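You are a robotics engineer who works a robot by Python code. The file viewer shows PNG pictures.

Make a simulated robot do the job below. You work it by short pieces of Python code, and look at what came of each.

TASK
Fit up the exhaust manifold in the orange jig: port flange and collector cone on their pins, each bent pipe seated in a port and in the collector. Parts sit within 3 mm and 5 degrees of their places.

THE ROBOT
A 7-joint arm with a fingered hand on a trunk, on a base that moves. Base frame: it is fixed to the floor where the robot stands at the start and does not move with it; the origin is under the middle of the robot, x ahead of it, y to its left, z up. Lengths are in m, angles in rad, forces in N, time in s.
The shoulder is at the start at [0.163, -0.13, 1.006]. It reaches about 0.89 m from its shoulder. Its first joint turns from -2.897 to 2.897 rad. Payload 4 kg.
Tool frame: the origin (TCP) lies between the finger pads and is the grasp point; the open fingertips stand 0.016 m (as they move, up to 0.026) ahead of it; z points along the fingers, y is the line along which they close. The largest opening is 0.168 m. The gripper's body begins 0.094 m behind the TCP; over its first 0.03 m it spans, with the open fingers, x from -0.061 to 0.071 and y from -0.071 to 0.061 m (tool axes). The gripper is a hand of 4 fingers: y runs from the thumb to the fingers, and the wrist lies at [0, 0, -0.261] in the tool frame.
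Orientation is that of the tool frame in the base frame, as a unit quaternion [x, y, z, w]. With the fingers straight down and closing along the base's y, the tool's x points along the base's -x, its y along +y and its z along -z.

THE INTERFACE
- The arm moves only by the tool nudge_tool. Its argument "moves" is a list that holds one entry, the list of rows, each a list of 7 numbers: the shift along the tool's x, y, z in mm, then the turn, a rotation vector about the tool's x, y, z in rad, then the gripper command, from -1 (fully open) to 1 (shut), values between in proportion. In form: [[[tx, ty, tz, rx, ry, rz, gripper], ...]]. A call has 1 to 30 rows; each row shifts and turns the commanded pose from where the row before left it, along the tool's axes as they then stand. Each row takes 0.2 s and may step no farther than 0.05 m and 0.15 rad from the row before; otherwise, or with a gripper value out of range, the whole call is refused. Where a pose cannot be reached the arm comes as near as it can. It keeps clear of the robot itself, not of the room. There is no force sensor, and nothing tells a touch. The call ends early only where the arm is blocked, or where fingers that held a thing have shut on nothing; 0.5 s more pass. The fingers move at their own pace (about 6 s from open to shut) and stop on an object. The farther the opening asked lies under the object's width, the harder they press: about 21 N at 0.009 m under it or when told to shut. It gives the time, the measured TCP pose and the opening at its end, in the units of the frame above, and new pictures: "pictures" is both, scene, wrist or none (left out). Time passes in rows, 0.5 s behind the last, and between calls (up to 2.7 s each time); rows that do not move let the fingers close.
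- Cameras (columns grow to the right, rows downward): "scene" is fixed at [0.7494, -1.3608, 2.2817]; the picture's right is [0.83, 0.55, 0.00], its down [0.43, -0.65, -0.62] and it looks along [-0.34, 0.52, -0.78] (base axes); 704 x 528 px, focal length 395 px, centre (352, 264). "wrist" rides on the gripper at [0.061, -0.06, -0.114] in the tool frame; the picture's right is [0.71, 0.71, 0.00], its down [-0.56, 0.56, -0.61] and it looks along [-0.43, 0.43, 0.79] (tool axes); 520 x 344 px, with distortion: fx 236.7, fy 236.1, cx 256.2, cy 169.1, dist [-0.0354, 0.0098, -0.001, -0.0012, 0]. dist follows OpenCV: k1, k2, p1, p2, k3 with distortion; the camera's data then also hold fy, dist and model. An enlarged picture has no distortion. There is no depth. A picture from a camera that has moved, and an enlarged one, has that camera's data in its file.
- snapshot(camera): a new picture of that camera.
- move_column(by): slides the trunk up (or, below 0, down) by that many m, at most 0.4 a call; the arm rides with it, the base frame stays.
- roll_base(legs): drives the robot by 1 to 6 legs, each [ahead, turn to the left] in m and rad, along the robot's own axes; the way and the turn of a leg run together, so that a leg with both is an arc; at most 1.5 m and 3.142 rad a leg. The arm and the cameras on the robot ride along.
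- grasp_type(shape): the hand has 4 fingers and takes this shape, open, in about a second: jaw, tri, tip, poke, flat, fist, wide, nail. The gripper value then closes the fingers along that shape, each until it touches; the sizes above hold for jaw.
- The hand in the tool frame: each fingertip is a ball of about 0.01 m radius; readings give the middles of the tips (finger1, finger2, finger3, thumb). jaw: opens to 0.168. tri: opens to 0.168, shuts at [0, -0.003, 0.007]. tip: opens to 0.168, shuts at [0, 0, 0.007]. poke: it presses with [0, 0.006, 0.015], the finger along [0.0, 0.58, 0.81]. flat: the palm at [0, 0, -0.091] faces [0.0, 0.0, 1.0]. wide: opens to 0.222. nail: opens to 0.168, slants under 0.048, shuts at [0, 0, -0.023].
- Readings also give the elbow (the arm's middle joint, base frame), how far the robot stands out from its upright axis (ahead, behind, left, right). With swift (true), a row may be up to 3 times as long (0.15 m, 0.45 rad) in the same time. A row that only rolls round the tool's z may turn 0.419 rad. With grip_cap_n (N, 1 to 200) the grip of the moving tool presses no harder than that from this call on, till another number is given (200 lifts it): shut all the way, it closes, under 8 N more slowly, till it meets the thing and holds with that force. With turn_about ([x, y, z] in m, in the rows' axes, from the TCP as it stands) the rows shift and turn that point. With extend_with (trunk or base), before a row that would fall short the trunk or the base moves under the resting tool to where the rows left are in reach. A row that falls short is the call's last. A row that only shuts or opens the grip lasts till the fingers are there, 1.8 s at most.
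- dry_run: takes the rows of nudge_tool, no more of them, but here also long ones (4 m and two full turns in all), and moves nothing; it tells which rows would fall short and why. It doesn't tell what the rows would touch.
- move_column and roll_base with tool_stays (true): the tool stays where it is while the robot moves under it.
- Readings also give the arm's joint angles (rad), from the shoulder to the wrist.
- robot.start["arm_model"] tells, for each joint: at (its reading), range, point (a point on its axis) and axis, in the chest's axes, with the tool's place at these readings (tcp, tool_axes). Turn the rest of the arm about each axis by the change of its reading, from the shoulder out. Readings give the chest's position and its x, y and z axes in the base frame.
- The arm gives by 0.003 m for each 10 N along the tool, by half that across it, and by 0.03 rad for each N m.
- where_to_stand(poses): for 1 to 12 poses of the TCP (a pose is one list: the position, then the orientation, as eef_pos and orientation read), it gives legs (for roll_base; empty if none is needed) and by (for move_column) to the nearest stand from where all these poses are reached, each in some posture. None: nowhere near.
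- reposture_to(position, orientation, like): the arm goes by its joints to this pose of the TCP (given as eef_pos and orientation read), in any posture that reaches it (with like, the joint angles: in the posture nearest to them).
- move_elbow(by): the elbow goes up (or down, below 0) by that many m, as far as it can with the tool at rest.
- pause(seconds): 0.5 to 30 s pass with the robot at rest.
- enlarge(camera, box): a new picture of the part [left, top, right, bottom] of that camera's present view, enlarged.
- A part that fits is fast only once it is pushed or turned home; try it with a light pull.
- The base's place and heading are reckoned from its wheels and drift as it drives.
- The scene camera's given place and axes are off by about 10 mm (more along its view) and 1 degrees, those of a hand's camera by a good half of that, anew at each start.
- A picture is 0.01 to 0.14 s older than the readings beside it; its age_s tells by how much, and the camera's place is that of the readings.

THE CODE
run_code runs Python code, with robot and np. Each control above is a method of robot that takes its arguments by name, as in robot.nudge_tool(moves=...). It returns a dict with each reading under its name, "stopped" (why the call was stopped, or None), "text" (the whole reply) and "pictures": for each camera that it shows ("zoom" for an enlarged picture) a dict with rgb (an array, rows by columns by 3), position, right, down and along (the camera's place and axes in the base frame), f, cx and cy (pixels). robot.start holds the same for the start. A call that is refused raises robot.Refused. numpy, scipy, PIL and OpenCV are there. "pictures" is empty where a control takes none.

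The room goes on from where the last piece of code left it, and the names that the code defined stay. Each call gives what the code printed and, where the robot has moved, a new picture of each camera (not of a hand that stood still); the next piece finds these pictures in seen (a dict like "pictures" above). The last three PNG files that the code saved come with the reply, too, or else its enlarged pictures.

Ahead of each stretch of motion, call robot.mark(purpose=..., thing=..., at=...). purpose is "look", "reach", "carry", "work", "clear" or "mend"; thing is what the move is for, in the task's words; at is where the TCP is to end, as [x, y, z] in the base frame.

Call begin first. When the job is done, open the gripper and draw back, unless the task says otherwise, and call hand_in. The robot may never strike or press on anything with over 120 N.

Request:
begin()

```text
The code runs in /workdir/runs/start0.
t: 0.0
eef_pos: [0.4341, -0.2606, 1.1235]
orientation: [0.0, 1.0, 0.001, 0.0]
width: 0.1681
shape: jaw
fingertips: [[0.0927, 0.0001, 0.0076], [0.0, 0.0924, 0.0072], [-0.093, 0.0004, 0.0073], [-0.0004, -0.0931, 0.0072]]
joint angles: [0.904, -0.356, -0.065, 1.634, -0.422, 1.571, -1.696]
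elbow: [0.1773, -0.1397, 1.3477]
trunk travel left (down, up): [-0.569, 0.021]
robot x, y, heading: [-0.0015, -0.0001, -0.001]
stands out: [0.539, 0.255, 0.267, 0.365]
chest position: [-0.0007, -0.0001, 1.0848]
chest axes: [[1.0, 0.0, 0.0], [0.0, 1.0, 0.0], [0.0, 0.0, 1.0]]
at 0 s; pictures: scene, wrist
```

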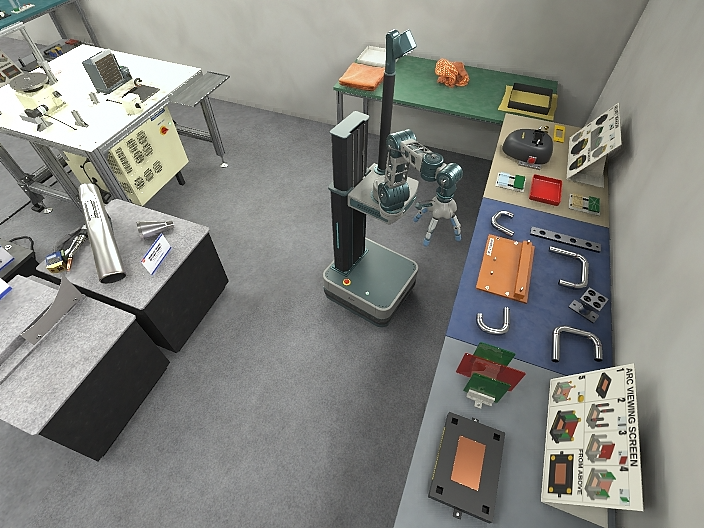

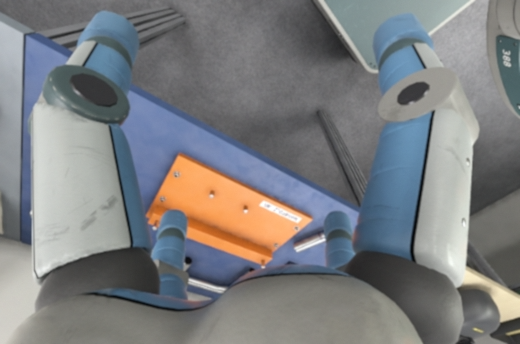

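```python
from PIL import Image
import json
print({k:(v if k not in('pictures','text') else None) for k,v in robot.start.items()})
def save(p,name): Image.fromarray(p['rgb']).save(name)
for k,p in robot.start['pictures'].items(): print(k,{a:b for a,b in p.items() if a!='rgb'},p['rgb'].shape)
Z=[]
for i,b in enumerate([[450,195,630,375],[470,225,550,305],[555,275,625,335]]):
    r=robot.enlarge(camera='scene',box=b); p=r['pictures']['zoom']; Z.append(p); save(p,f'z{i}.png'); print({a:b for a,b in p.items() if a!='rgb'},p['rgb'].shape)
```

```text
{'stopped': None, 'text': None, 't': 0.0, 'eef_pos': [0.4341, -0.2606, 1.1235], 'orientation': [0.0, 1.0, 0.001, 0.0], 'width': 0.1681, 'shape': 'jaw', 'fingertips': [[0.0927, 0.0001, 0.0076], [0.0, 0.0924, 0.0072], [-0.093, 0.0004, 0.0073], [-0.0004, -0.0931, 0.0072]], 'joint angles': [0.904, -0.356, -0.065, 1.634, -0.422, 1.571, -1.696], 'elbow': [0.1773, -0.1397, 1.3477], 'trunk travel left (down, up)': [-0.569, 0.021], 'robot x, y, heading': [-0.0015, -0.0001, -0.001], 'stands out': [0.539, 0.255, 0.267, 0.365], 'chest position': [-0.0007, -0.0001, 1.0848], 'chest axes': [[1.0, 0.0, 0.0], [0.0, 1.0, 0.0], [0.0, 0.0, 1.0]], 'pictures': None, 'arm_model': {'at': [0.90426, -0.35552, -0.06388, 1.63433, -0.42254, 1.57097, -1.69698], 'range': [[-2.86234, 2.86234], [-2.35619, 2.35619], [-1.46608, 2.05949], [0.03491, 2.56563], [-1.46608, 1.46608], [-2.00713, 2.00713], [-3.00197, 3.00197]], 'point': [[0.06, 0.0, -0.1597], [0.1626, -0.1304, -0.0797], [0.1626, -0.1304, 0.0001], [0.179, -0.1404, 0.2641], [0.3594, -0.2507, 0.3001], [0.4337, -0.2601, 0.3001], [0.4337, -0.2602, 0.2301]], 'axis': [[0.0, 0.0, -1.0], [0.0, 0.0, -1.0], [0.5216, 0.8532, 0.0], [0.5216, 0.8532, 0.0], [0.0002, -0.0001, -1.0], [0.1259, 0.992, -0.0001], [0.0, -0.0001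, -1.0]], 'slides': [False, False, False, False, False, False, False], 'tcp': [0.4337, -0.2602, 0.0393], 'tool_axes': [[-1.0, 0.0, 0.0], [0.0, 1.0, -0.0001], [0.0, -0.0001, -1.0]]}}
scene {'position': array([ 0.7494, -1.3608,  2.2817]), 'right': array([0.8341, 0.5516, 0.    ]), 'down': array([ 0.4314, -0.6525, -0.623 ]), 'along': array([-0.3436,  0.5197, -0.7822]), 'f': 394.6, 'cx': 352.0, 'cy': 264.0, 'age_s': 0.049} (528, 704, 3)
wrist {'position': array([ 0.373 , -0.3206,  1.2378]), 'right': array([-7.055e-01,  7.087e-01, -5.000e-04]), 'down': array([0.5586, 0.5565, 0.6149]), 'along': array([ 0.4361,  0.4336, -0.7886]), 'f': 236.7, 'cx': 256.2, 'cy': 169.1, 'fy': 236.1, 'dist': array([-0.0354,  0.0098, -0.001 , -0.0012,  0.    ]), 'model': 'radial', 'age_s': 0.044} (344, 520, 3)
{'position': array([ 0.7494, -1.3608,  2.2817]), 'right': array([0.8341, 0.5516, 0.    ]), 'down': array([ 0.4314, -0.6525, -0.623 ]), 'along': array([-0.3436,  0.5197, -0.7822]), 'f': 1157.4, 'cx': -199.5, 'cy': 202.4, 'age_s': 0.049} (528, 704, 3)
{'position': array([ 0.7494, -1.3608,  2.2817]), 'right': array([0.8341, 0.5516, 0.    ]), 'down': array([ 0.4314, -0.6525, -0.623 ]), 'along': array([-0.3436,  0.5197, -0.7822]), 'f': 2604.2, 'cx': -690.8, 'cy': 257.4, 'age_s': 0.049} (528, 704, 3)
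{'position': array([ 0.7494, -1.3608,  2.2817]), 'right': array([0.8341, 0.5516, 0.    ]), 'down': array([ 0.4314, -0.6525, -0.623 ]), 'along': array([-0.3436,  0.5197, -0.7822]), 'f': 3472.3, 'cx': -1742.4, 'cy': -96.8, 'age_s': 0.049} (528, 704, 3)
at 0 s; pictures: z0.png, z1.png, z2.png
```

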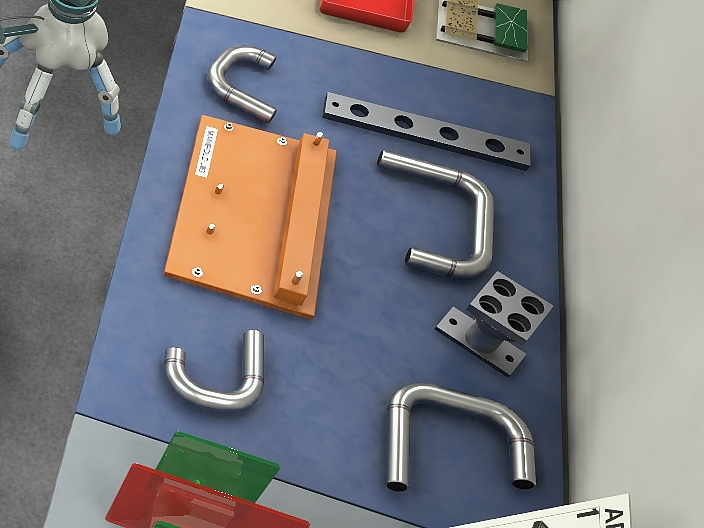

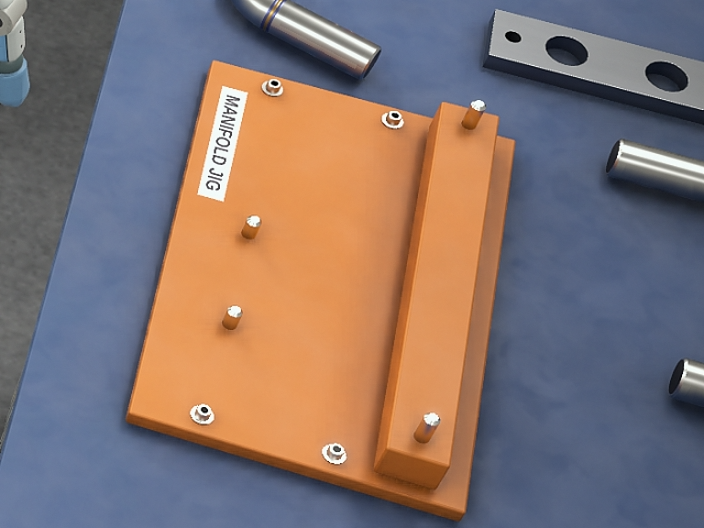

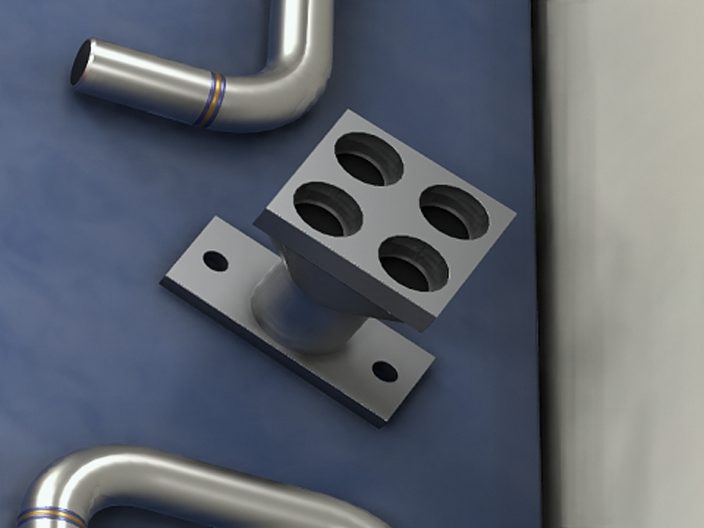

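```python
S={}
for n,b in dict(flange=[525,210,609,273],pA=[480,200,536,242],pB=[540,240,604,292],pC=[465,298,521,340],pD=[544,318,612,369],jig=[470,228,550,308],col=[560,279,616,327]).items():
    r=robot.enlarge(camera='scene',box=b); S[n]=r['pictures']['zoom']
for n in S: save(S[n],f'/tmp/s_{n}.png')
import os
print(os.getcwd())
save(S['flange'],'a.png');save(S['pA'],'b.png');save(S['pB'],'c.png')
```

```text
/workdir/runs/start0
at 0 s; pictures: a.png, b.png, c.png
```

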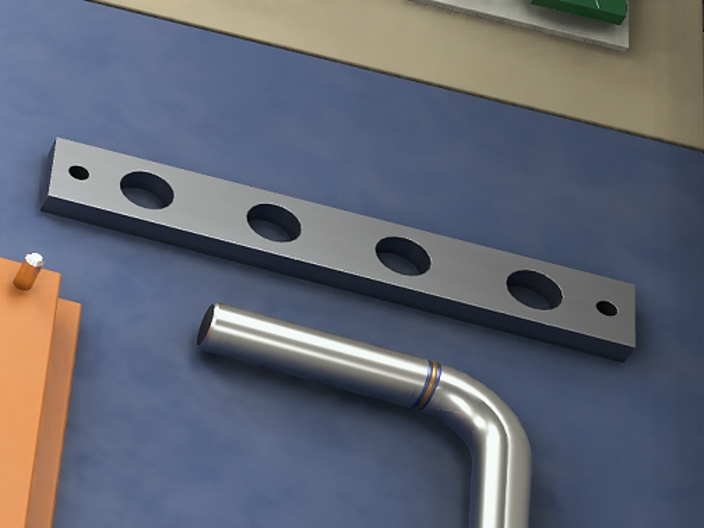

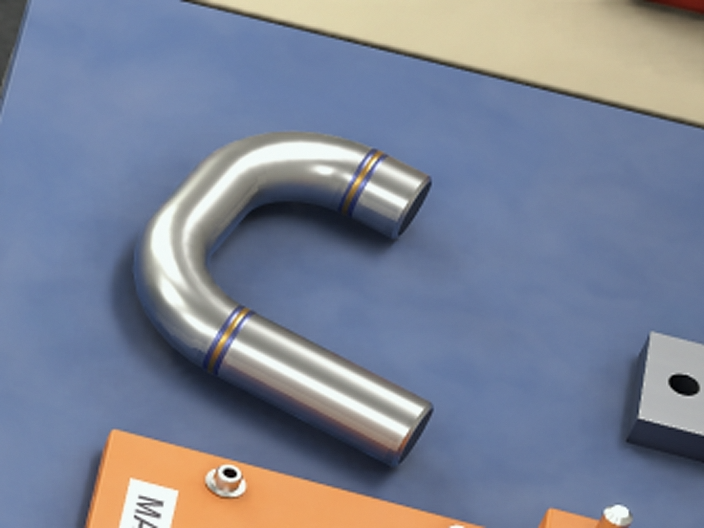

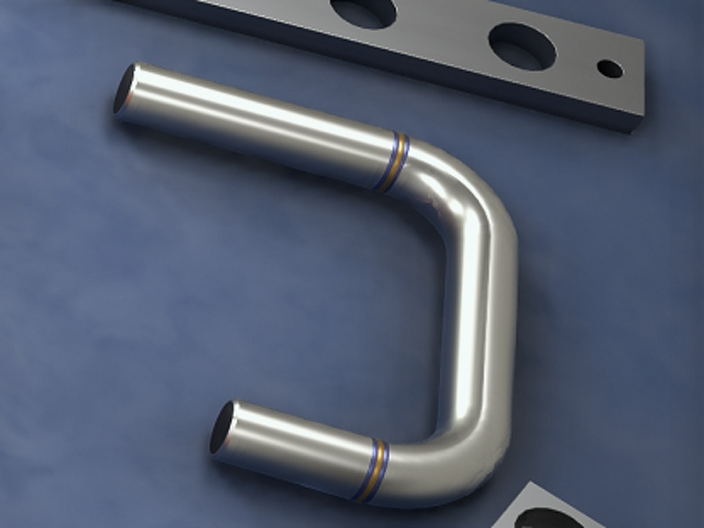

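```python
save(S['pC'],'a.png');save(S['pD'],'b.png');save(S['col'],'c.png')
```

```text
at 0 s; pictures: a.png, b.png, c.png
```

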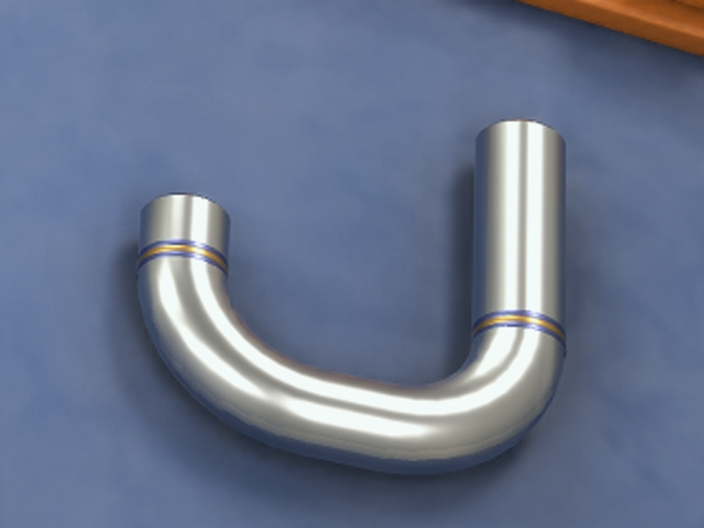

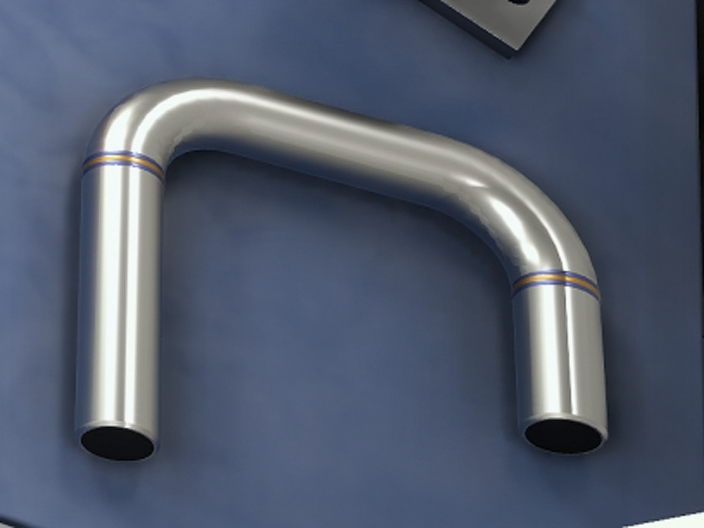

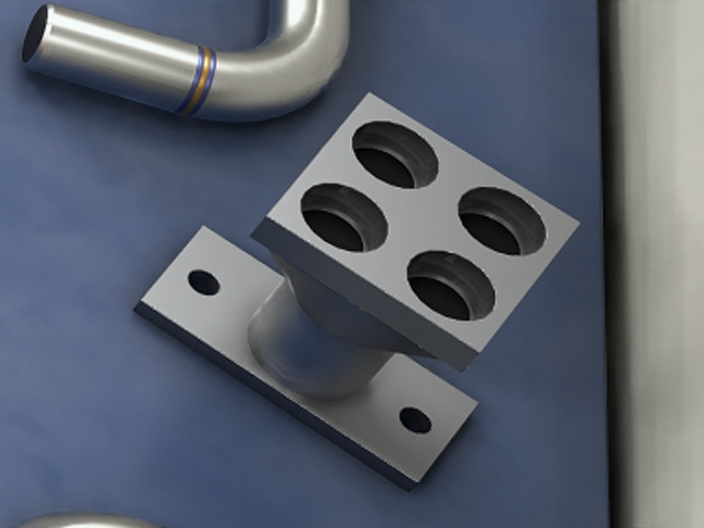

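```python
W0=robot.enlarge(camera='wrist',box=[135,140,335,290])['pictures']['zoom']
print({a:b for a,b in W0.items() if a!='rgb'},W0['rgb'].shape)
def up(p,name,s=2): 
    im=Image.fromarray(p['rgb']); im.resize((im.width*s,im.height*s),Image.LANCZOS).save(name)
up(W0,'a.png'); up(S['jig'],'b.png')
S['hand']=robot.enlarge(camera='scene',box=[380,150,500,260])['pictures']['zoom']; up(S['hand'],'c.png')
```

```text
{'position': array([ 0.373 , -0.3206,  1.2378]), 'right': array([-7.055e-01,  7.087e-01, -5.000e-04]), 'down': array([0.5586, 0.5565, 0.6149]), 'along': array([ 0.4361,  0.4336, -0.7886]), 'f': 537.4, 'cx': 308.7, 'cy': 66.5, 'age_s': 0.044} (347, 520, 3)
at 0 s; pictures: a.png, b.png, c.png
```

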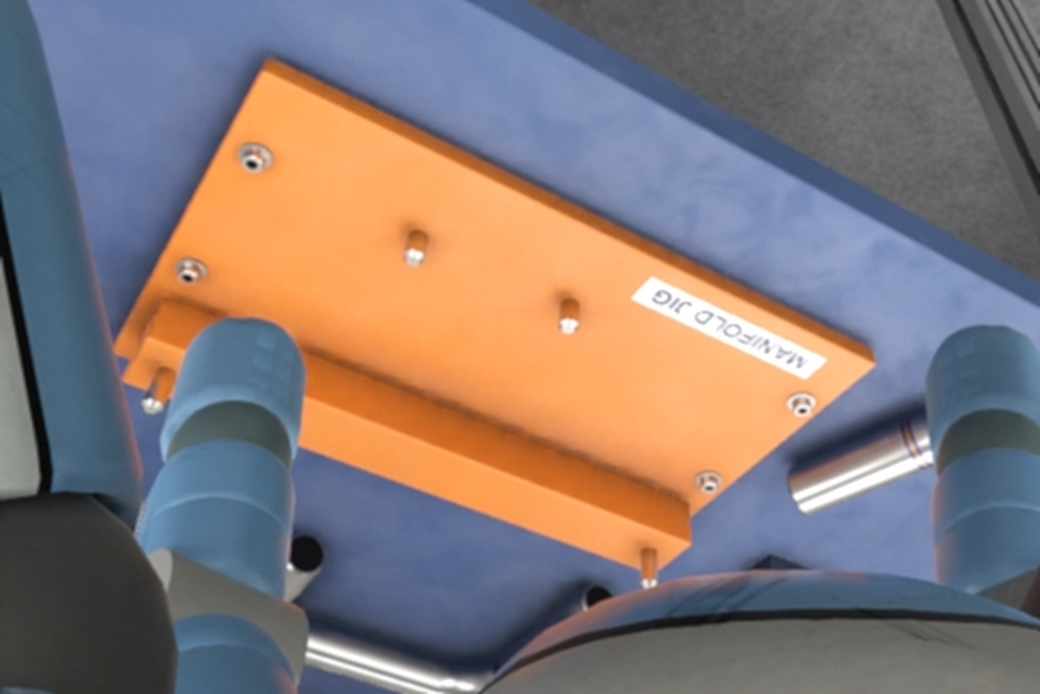

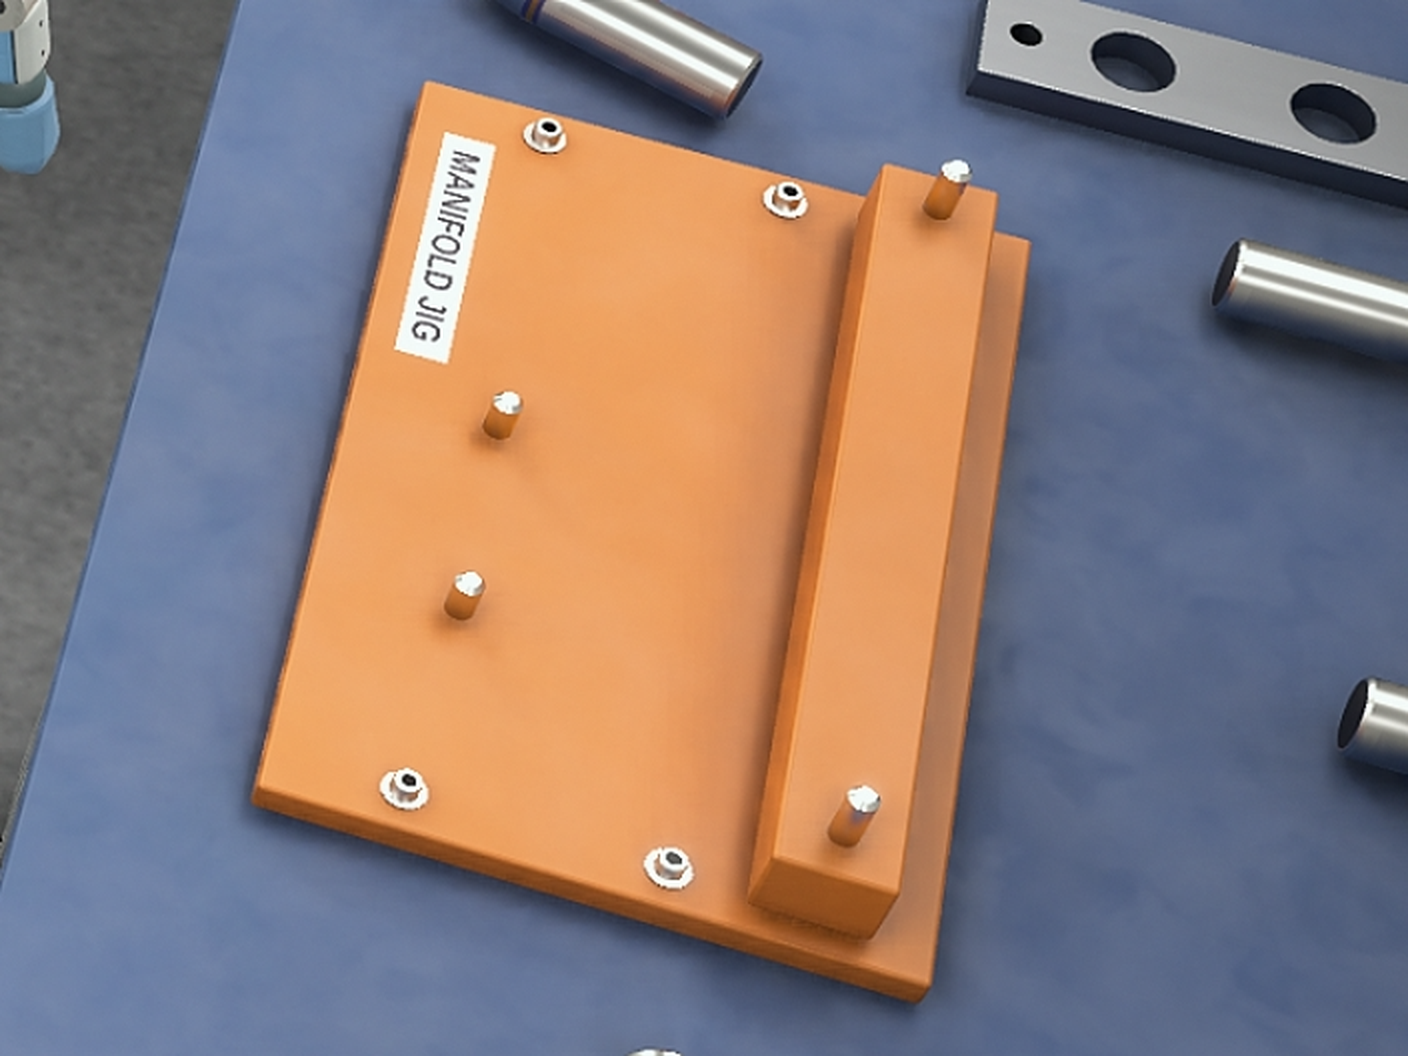

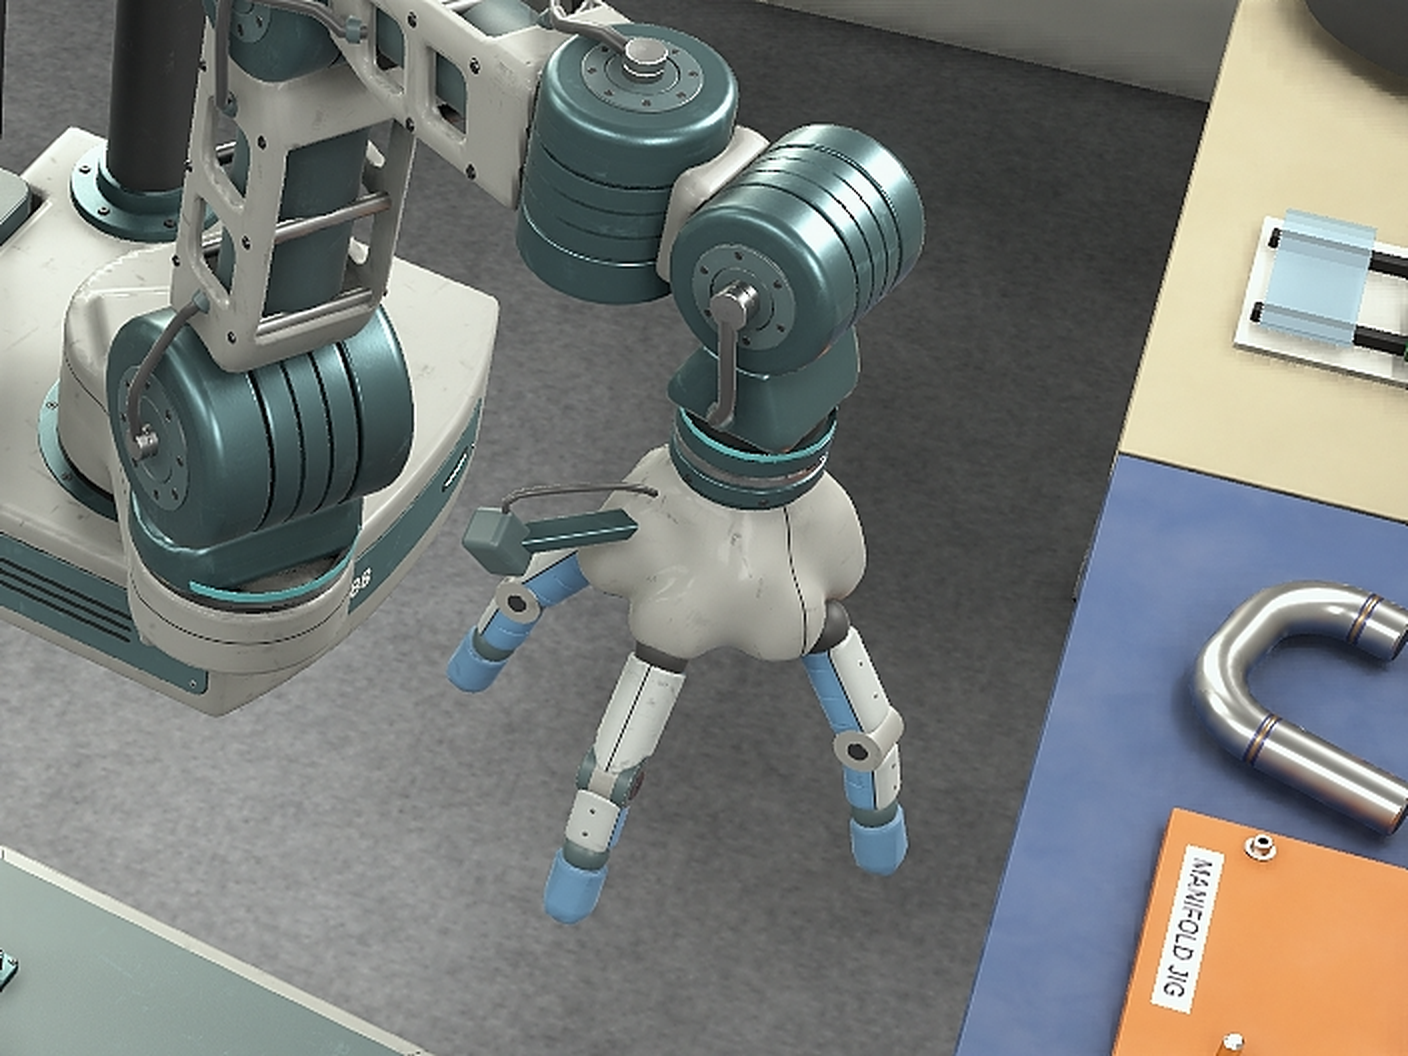

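```python
import cv2
from scipy.spatial.transform import Rotation as Rot, Slerp
from scipy.optimize import least_squares
np.set_printoptions(precision=4,suppress=True,linewidth=170)
def camR(p): 
    M=np.array([p['right'],p['down'],p['along']]).T
    u,s,vt=np.linalg.svd(M); return u@vt
def ray(p,uv):
    d=camR(p)@np.array([(uv[0]-p['cx'])/p['f'],(uv[1]-p['cy'])/p['f'],1.]); return np.array(p['position']),d/np.linalg.norm(d)
def tri(rays):
    A=np.zeros((3,3));b=np.zeros(3)
    for o,d in rays:
        M=np.eye(3)-np.outer(d,d);A+=M;b+=M@o
    x=np.linalg.solve(A,b); return x,[np.linalg.norm(np.cross(x-o,d)) for o,d in rays]
def onz(p,uv,z):
    o,d=ray(p,uv); return o+d*(z-o[2])/d[2]
def proj(p,X):
    c=(np.atleast_2d(X)-p['position'])@camR(p); return np.c_[c[:,0]/c[:,2]*p['f']+p['cx'],c[:,1]/c[:,2]*p['f']+p['cy']]
pairs=dict(c1=((427,82),(873,361)),c2=((256,787),(263,69)),s1=((548,127),(803,408)),s2=((790,191),(709,485)),s3=((408,780),(252,160)),s4=((673,859),(188,273)),
 p1=((509,400),(568,326)),p2=((470,581),(413,258)),p3=((958,170),(649,584)),p4=((864,797),(150,407)))
for k,(a,b) in pairs.items():
    print(k,*tri([ray(S['jig'],np.array(a)/2),ray(W0,np.array(b)/2)]))
st=robot.start
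R0=Rot.from_quat(st['orientation']).as_matrix()
tips=np.array(st['fingertips'])@R0.T+st['eef_pos']
print(proj(S['hand'],tips)*2, proj(S['hand'],W0['position'])*2)
```

```text
c1 [0.5853 0.0797 0.8804] [np.float64(0.006259940065278015), np.float64(0.006259940065278139)]
c2 [ 0.6527 -0.2452  0.8788] [np.float64(0.0035797972356141523), np.float64(0.0035797972356140855)]
s1 [0.6306 0.0774 0.886 ] [np.float64(0.005933412869007142), np.float64(0.005933412869006808)]
s2 [0.7138 0.0967 0.884 ] [np.float64(0.006481484210277009), np.float64(0.006481484210276848)]
s3 [ 0.6931 -0.2217  0.8845] [np.float64(0.005172868874244913), np.float64(0.005172868874244786)]
s4 [ 0.7764 -0.2032  0.8819] [np.float64(0.005959603110528194), np.float64(0.005959603110528192)]
p1 [ 0.6643 -0.0608  0.8954] [np.float64(0.005607747665513439), np.float64(0.005607747665513703)]
p2 [ 0.6812 -0.1414  0.8947] [np.float64(0.005026656835856562), np.float64(0.005026656835856814)]
p3 [0.7607 0.0951 0.9254] [np.float64(0.0065135658654557034), np.float64(0.006513565865455587)]
p4 [ 0.8184 -0.1824  0.9248] [np.float64(0.005724307643307057), np.float64(0.005724307643307088)]
[[480.986  703.3466]
 [771.314  659.5034]
 [882.9746 880.9409]
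 [577.892  930.4432]] [[521.1573 608.3503]]
at 0 s; pictures: none, as the robot has not moved
```

```python
zt=0.866
def P(n,uv,z,s=1): return onz(S[n],np.array(uv)/s,z)
def height(n,top,bot,zb,s=1):
    B=P(n,bot,zb,s); o,d=ray(S[n],np.array(top)/s); t=((B-o)[:2]@d[:2])/(d[:2]@d[:2]); return (o+t*d)[2]-zb
print('plate th',height('jig',(932,984),(921,1004),zt,2),'rail h',height('jig',(776,855),(749,898),0.878,2))
print('pin h',height('jig',(470,579),(460,605),0.878,2),height('jig',(865,795),(845,832),0.905,2))
print('flange th',height('flange',(636,347),(625,362),zt))
print('col foot th',height('col',(418,482),(409,492),zt),'top th',height('col',(478,352),(462,371),zt+0.08))
fl=[P('flange',a,zt+0.016) for a in [(79,173),(147,190),(274,223),(403,256),(535,290),(607,308)]]
print(np.array(fl),np.linalg.norm(np.diff(fl,axis=0),axis=1),np.linalg.norm(fl[0]-fl[-1]))
fc=[P('flange',a,zt+0.016) for a in [(57,138),(635,285),(636,347),(48,196)]];print(np.array(fc),np.linalg.norm(np.diff(fc,axis=0),axis=1))
ch=[P('col',a,zt+0.008) for a in [(204,283),(416,420)]];print(ch,np.linalg.norm(ch[0]-ch[1]),np.mean(ch,0))
cf=[P('col',a,zt+0.008) for a in [(204,226),(479,404),(418,482),(139,301)]];print(np.array(cf),np.linalg.norm(np.diff(cf,axis=0),axis=1))
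for h in (0.08,0.09,0.1):
    ct=[P('col',a,zt+h) for a in [(370,92),(580,223),(478,352),(266,216)]];print(h,np.mean(ct,0),np.linalg.norm(np.diff(ct,axis=0),axis=1))
    ct=[P('col',a,zt+h) for a in [(395,154),(502,221),(451,286),(344,217)]];print(h,np.mean(ct,0),np.linalg.norm(np.diff(ct,axis=0),axis=1))
for n,(L,Lw,Sh,Sw) in dict(pA=[(416,434),(224,342),(414,207),(361,184)],pB=[(125,90),(390,163),(222,428),(370,472)],pC=[(521,140),(519,341),(186,212),(183,269)],pD=[(117,442),(123,175),(564,436),(556,295)]).items():
    a,b,c,d=[P(n,x,zt+0.015) for x in (L,Lw,Sh,Sw)]
    dd=(a-b)/np.linalg.norm(a-b)
    print(n,a,c,'dir',dd,'span',np.linalg.norm(b-d),np.linalg.norm(np.cross(a-c,dd)),'legs',np.linalg.norm(a-b),np.linalg.norm(c-d),(a-c)@dd)
print('dia',np.linalg.norm(P('pD',(76,430),zt+.015)-P('pD',(160,445),zt+.015)))
sc=robot.start['pictures']['scene']
for uv in [(483,198),(445,335),(608,228),(612,366),(395,527),(505,115)]: print(uv,onz(sc,uv,zt))
```

```text
plate th 0.011347491485799277 rail h 0.02512434001279973
pin h 0.014094164238660611 0.0202441187584399
flange th 0.012813150077137903
col foot th 0.007198733627131637 top th 0.012390459966607148
[[0.76   0.2314 0.882 ]
 [0.797  0.2397 0.882 ]
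 [0.8654 0.254  0.882 ]
 [0.9337 0.2687 0.882 ]
 [1.0024 0.2833 0.882 ]
 [1.0393 0.2916 0.882 ]] [0.0379 0.0699 0.0698 0.0702 0.0378] 0.2856412351216745
[[0.7406 0.2521 0.882 ]
 [1.0485 0.3183 0.882 ]
 [1.0592 0.2704 0.882 ]
 [0.7508 0.2034 0.882 ]] [0.315  0.0491 0.3156]
[array([ 1.0344, -0.0913,  0.874 ]), array([ 1.1162, -0.1098,  0.874 ])] 0.0839410650964858 [ 1.0753 -0.1006  0.874 ]
[[ 1.0276 -0.0645  0.874 ]
 [ 1.1343 -0.0895  0.874 ]
 [ 1.123  -0.1371  0.874 ]
 [ 1.0158 -0.1133  0.874 ]] [0.1096 0.0489 0.1099]
0.08 [ 1.0797 -0.0834  0.946 ] [0.0805 0.0809 0.0803]
0.08 [ 1.0797 -0.0834  0.946 ] [0.0409 0.0409 0.0408]
0.09 [ 1.0773 -0.093   0.956 ] [0.0799 0.0803 0.0797]
0.09 [ 1.0772 -0.0929  0.956 ] [0.0406 0.0406 0.0405]
0.1 [ 1.0748 -0.1026  0.966 ] [0.0793 0.0797 0.0791]
0.1 [ 1.0748 -0.1025  0.966 ] [0.0403 0.0403 0.0402]
pA [0.6822 0.1502 0.881 ] [0.6397 0.2698 0.881 ] dir [ 0.9969 -0.0785  0.    ] span 0.1152815039437376 0.11591594367885326 legs 0.07925048167232907 0.022176346781067526 0.051747142362233836
pB [0.8559 0.1556 0.881 ] [ 0.9467 -0.0147  0.881 ] dir [-0.981  -0.1941  0.    ] span 0.18506662052240264 0.18470841622751336 legs 0.11533686805356759 0.06032600404139275 0.05606556338084142
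pC [ 0.8023 -0.2761  0.881 ] [ 0.7204 -0.3633  0.881 ] dir [-0.3307  0.9437  0.    ] span 0.10600768931111167 0.10611305373611668 legs 0.07805262537717637 0.022103113810492386 0.05526212490466737
pD [ 1.0369 -0.396   0.881 ] [ 1.1731 -0.3031  0.881 ] dir [ 0.2519 -0.9677  0.    ] span 0.1549159968390164 0.1552284875322172 legs 0.11574532835819565 0.05985049210434265 0.05558078871720548
dia 0.029532480020730965
(483, 198) [0.4594 0.3345 0.866 ]
(445, 335) [ 0.6395 -0.5182  0.866 ]
(608, 228) [1.0581 0.468  0.866 ]
(612, 366) [ 1.2259 -0.2885  0.866 ]
(395, 527) [ 0.7906 -1.1895  0.866 ]
(505, 115) [0.2755 1.1755 0.866 ]
at 0 s; pictures: none, as the robot has not moved
```

```python
S['rob']=robot.enlarge(camera='scene',box=[300,150,500,340])['pictures']['zoom']; up(S['rob'],'a.png')
S['chest']=robot.enlarge(camera='scene',box=[335,150,445,235])['pictures']['zoom']; up(S['chest'],'b.png')
def Rdown(yaw): return Rot.from_euler('z',yaw).as_matrix()@np.diag([-1.,1,-1])
def pose(p,R): return [float(x) for x in p]+[float(x) for x in Rot.from_matrix(R).as_quat()]
for ps in ([pose([1.075,-0.1,0.965],Rdown(-0.22))],[pose([0.9,0.26,0.885],Rdown(1.0))],[pose([1.075,-0.1,0.965],Rdown(-0.22)),pose([0.9,0.26,0.885],Rdown(1.0))],[pose([1.02,-0.33,0.885],Rdown(1.0))]):
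    print(robot.where_to_stand(poses=ps)['text'])
```

```text
legs: [[0.0, -0.124], [0.6047, 0.0], [0.0, 0.648]]
by: -0.2
legs: [[0.0, 0.927], [0.375, 0.0], [0.0, -0.665]]
by: 0.0
legs: [[0.0, -0.124], [0.6047, 0.0], [0.0, 0.648]]
by: -0.2
legs: [[0.0, -0.541], [0.4373, 0.0], [0.0, 0.803]]
by: 0.0
at 0 s; pictures: scene, wrist, a.png, b.png
```

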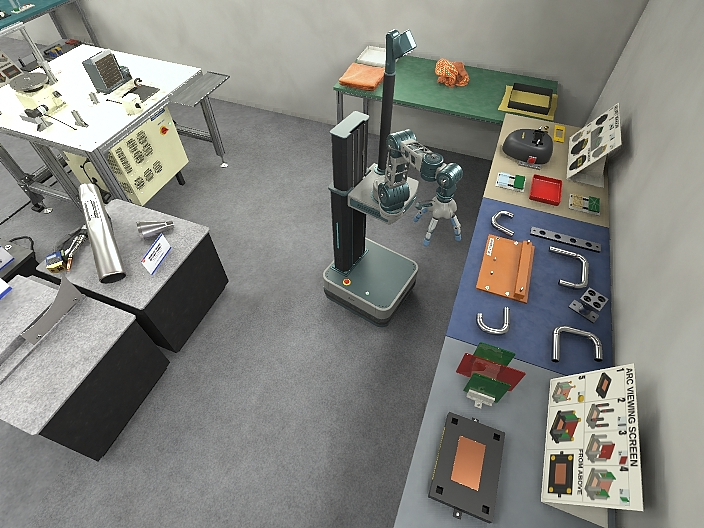

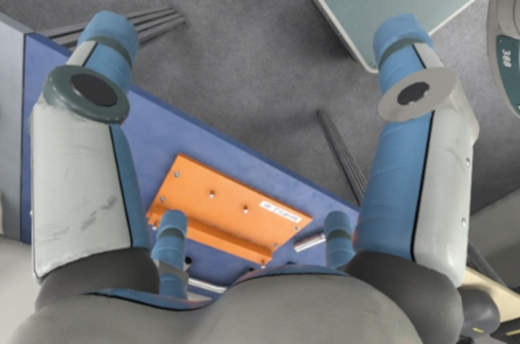

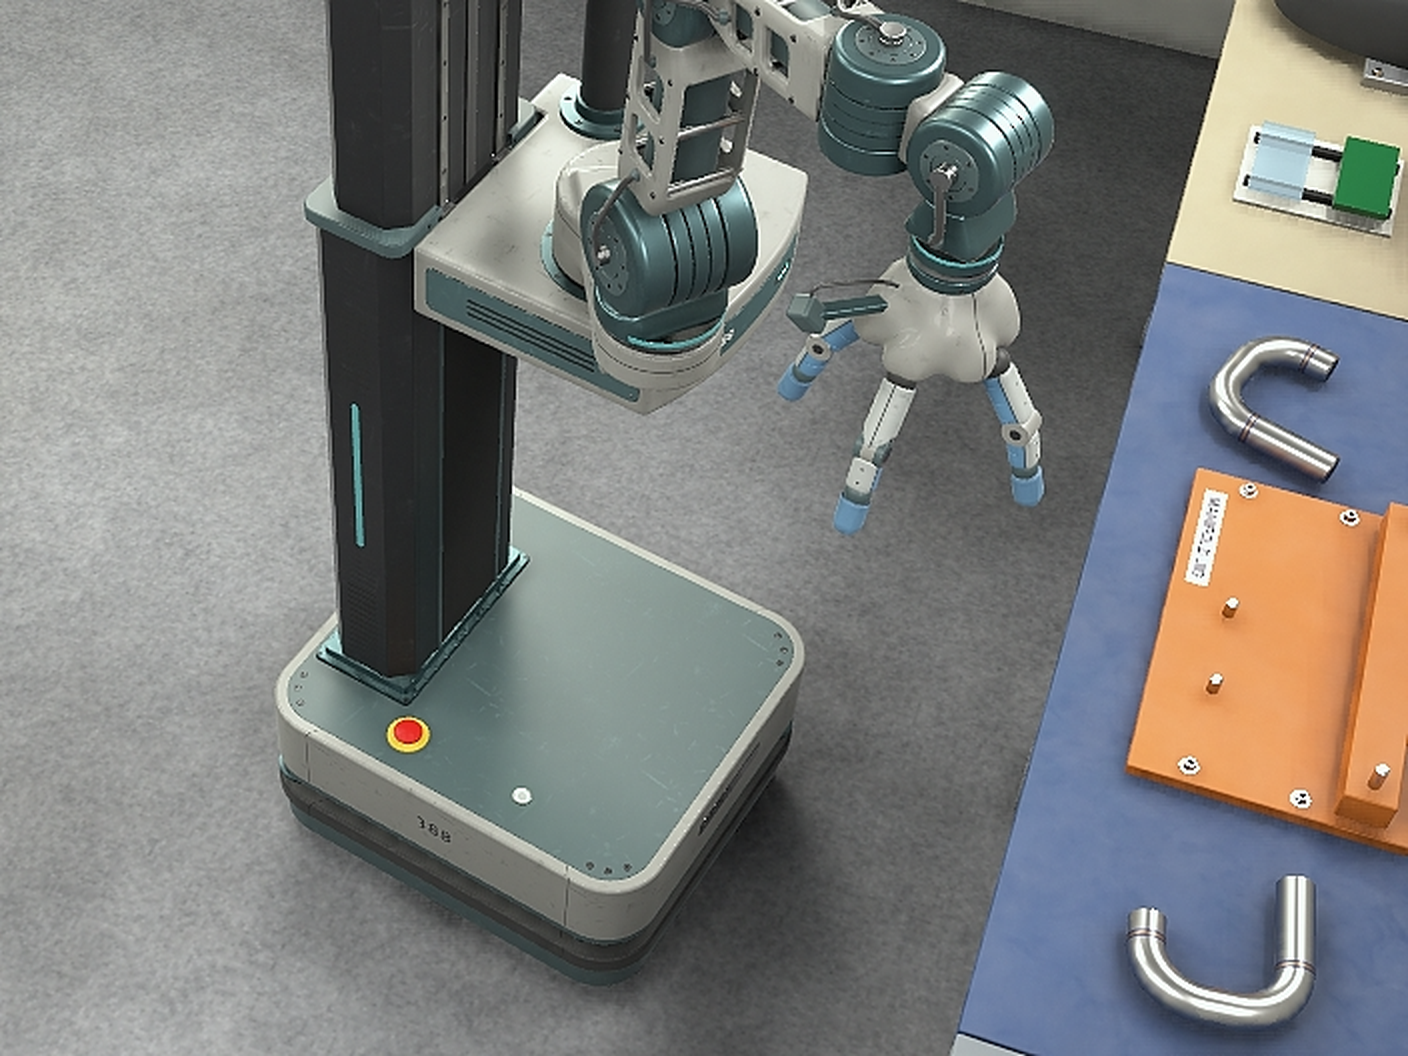

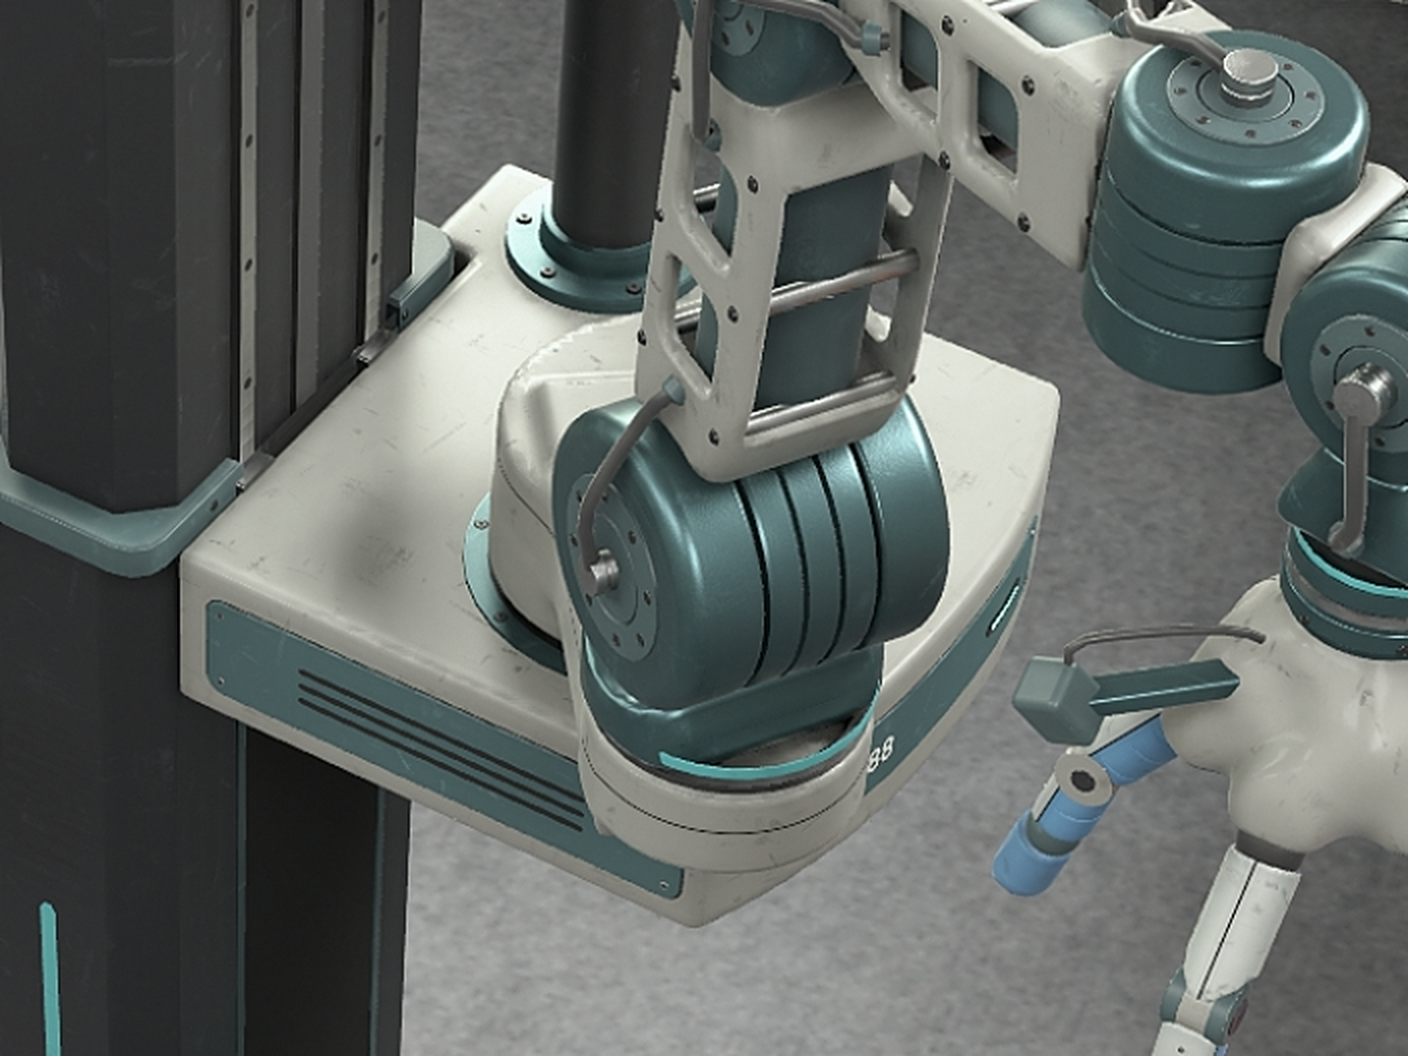

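```python
for z in (0.86,0.88,0.9,0.925):
    print(z,[P('chest',uv,z,2)[:2] for uv in [(182,553),(508,163),(1058,388),(1030,510),(960,625),(885,700)]],height('chest',(182,692),(182,553),z,2))
print(proj(S['chest'],[[0.06,0,0.925],[0.1626,-0.1304,1.005],[0.1626,-0.1304,1.085],[0.3594,-0.2507,1.385]])*2)
for z in (0.2,0.25):
    print(z,[P('rob',uv,z,2)[:2] for uv in [(310,735),(570,868),(668,868),(800,675),(765,610),(515,488)]])
AM=robot.start['arm_model']
q_at=np.array(AM['at']);JP=np.array(AM['point']);JA=np.array(AM['axis']);JA/=np.linalg.norm(JA,axis=1)[:,None];JR=np.array(AM['range'])
def rod(a,t):
    K=np.array([[0,-a[2],a[1]],[a[2],0,-a[0]],[-a[1],a[0],0]]);return np.eye(3)+np.sin(t)*K+(1-np.cos(t))*K@K
def fk(q,full=False):
    R=np.eye(3);t=np.zeros(3);pts=[];ax=[]
    for i in range(7):
        pts.append(R@JP[i]+t);ax.append(R@JA[i])
        Ri=rod(JA[i],q[i]-q_at[i]); t=t+R@(JP[i]-Ri@JP[i]); R=R@Ri
    p=R@np.array(AM['tcp'])+t; Rt=R@np.array(AM['tool_axes']).T
    return (p,Rt,np.array(pts),np.array(ax)) if full else (p,Rt)
print(fk(np.zeros(7),True))
print(fk(np.array([0,0,1.45,0.2,0,1.49,0]),True))
Wb=robot.enlarge(camera='wrist',box=[0,0,520,344])['pictures']['zoom']; up(Wb,'a.png')
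```

```text
0.86 [array([-0.1556, -0.0312]), array([-0.1794,  0.2768]), array([0.1088, 0.2746]), array([0.1364, 0.1953]), array([0.1458, 0.1136]), array([0.1415, 0.0553])] -0.081155103710291
0.88 [array([-0.1429, -0.0499]), array([-0.1663,  0.2538]), array([0.1178, 0.2516]), array([0.1451, 0.1734]), array([0.1543, 0.0928]), array([0.15  , 0.0354])] -0.08001344086003714
0.9 [array([-0.1302, -0.0686]), array([-0.1532,  0.2307]), array([0.1268, 0.2286]), array([0.1537, 0.1515]), array([0.1628, 0.0721]), array([0.1586, 0.0155])] -0.07887177800978307
0.925 [array([-0.1143, -0.092 ]), array([-0.1369,  0.2019]), array([0.1381, 0.1998]), array([0.1645, 0.1241]), array([0.1734, 0.0461]), array([ 0.1693, -0.0094])] -0.07744469944696597
[[ 661.0259  584.8768]
 [ 736.0406  721.8966]
 [ 753.7891  559.9678]
 [1228.0422  257.218 ]]
0.2 [array([-0.2056, -0.1865]), array([ 0.1436, -0.1754]), array([ 0.235, -0.115]), array([0.2316, 0.2087]), array([0.1492, 0.2743]), array([-0.2135,  0.2761])]
0.25 [array([-0.1827, -0.2147]), array([ 0.1582, -0.2039]), array([ 0.2474, -0.1449]), array([0.2441, 0.171 ]), array([0.1636, 0.2351]), array([-0.1904,  0.2368])]
(array([ 0.2261, -0.0001,  0.8095]), array([[ 0.    , -1.    ,  0.0001],
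       [ 1.    ,  0.    , -0.0001],
       [ 0.0001,  0.0001,  1.    ]]), array([[ 0.06  ,  0.    , -0.1597],
       [ 0.2259,  0.    , -0.0797],
       [ 0.2259,  0.    ,  0.0001],
       [ 0.2619,  0.    ,  0.2623],
       [ 0.226 ,  0.    ,  0.4738],
       [ 0.226 ,  0.0001,  0.5487],
       [ 0.226 , -0.    ,  0.6187]]), array([[ 0.    ,  0.    , -1.    ],
       [ 0.    ,  0.    , -1.    ],
       [-0.    ,  1.    ,  0.    ],
       [-0.    ,  1.    ,  0.    ],
       [ 1.    ,  0.    , -0.0001],
       [-0.    ,  1.    ,  0.0001],
       [ 0.0001, -0.0001,  1.    ]]))
(array([ 0.7793, -0.    , -0.2517]), array([[-0.    ,  1.    ,  0.0014],
       [ 1.    ,  0.    , -0.    ],
       [-0.    ,  0.0014, -1.    ]]), array([[ 0.06  ,  0.    , -0.1597],
       [ 0.2259,  0.    , -0.0797],
       [ 0.2259,  0.    ,  0.0001],
       [ 0.4906,  0.    , -0.0041],
       [ 0.7042,  0.    ,  0.015 ],
       [ 0.7789,  0.0001,  0.0091],
       [ 0.779 , -0.    , -0.0609]]), array([[ 0.    ,  0.    , -1.    ],
       [ 0.    ,  0.    , -1.    ],
       [-0.    ,  1.    ,  0.    ],
       [-0.    ,  1.    , -0.    ],
       [-0.0792,  0.    , -0.9969],
       [ 0.    ,  1.    , -0.    ],
       [ 0.0014, -0.    , -1.    ]]))
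at 0 s; pictures: a.png
```

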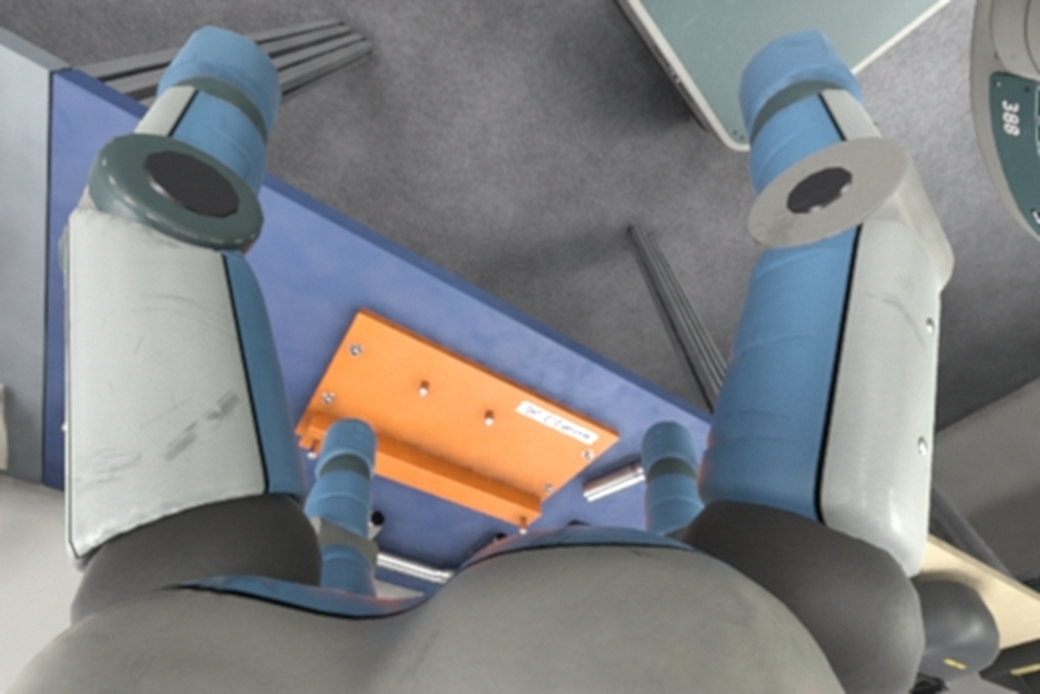

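```python
th0=0.205
U=np.array([np.cos(th0),np.sin(th0),0]);V=np.array([-np.sin(th0),np.cos(th0),0]);Zv=np.array([0,0,1.])
def uv(p): return np.array([p@U,p@V,p[2]])
for px in [(628,228),(640,224),(372,42),(362,55),(345,22),(335,20)]: print('foot',px,uv(onz(Wb,np.array(px)/2,0)))
for px in [(55,72),(265,195),(480,305),(710,425)]: print('edge',px,uv(onz(Wb,np.array(px)/2,zt)))
for px in [(975,60),(972,100),(980,150),(1000,200),(1035,240)]: print('chest',px,onz(Wb,np.array(px)/2,0.847))
L1=robot.enlarge(camera='wrist',box=[280,90,400,220])['pictures']['zoom']; up(L1,'a.png')
L2=robot.enlarge(camera='wrist',box=[20,0,200,120])['pictures']['zoom']; up(L2,'b.png')
L3=robot.enlarge(camera='wrist',box=[400,0,520,130])['pictures']['zoom']; up(L3,'c.png')
```

```text
foot (628, 228) [0.5815 0.2008 0.    ]
foot (640, 224) [0.5535 0.2213 0.    ]
foot (372, 42) [ 0.5612 -0.5942 -0.    ]
foot (362, 55) [ 0.5976 -0.6037  0.    ]
foot (345, 22) [ 0.5589 -0.6593  0.    ]
foot (335, 20) [ 0.5675 -0.6792  0.    ]
edge (55, 72) [ 0.5179 -0.6323  0.866 ]
edge (265, 195) [ 0.5268 -0.4836  0.866 ]
edge (480, 305) [ 0.5232 -0.2787  0.866 ]
edge (710, 425) [0.5206 0.0426 0.866 ]
chest (975, 60) [ 0.1641 -0.0471  0.847 ]
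chest (972, 100) [ 0.1728 -0.0184  0.847 ]
chest (980, 150) [0.1782 0.0285 0.847 ]
chest (1000, 200) [0.1769 0.0893 0.847 ]
chest (1035, 240) [0.1633 0.1567 0.847 ]
at 0 s; pictures: a.png, b.png, c.png
```

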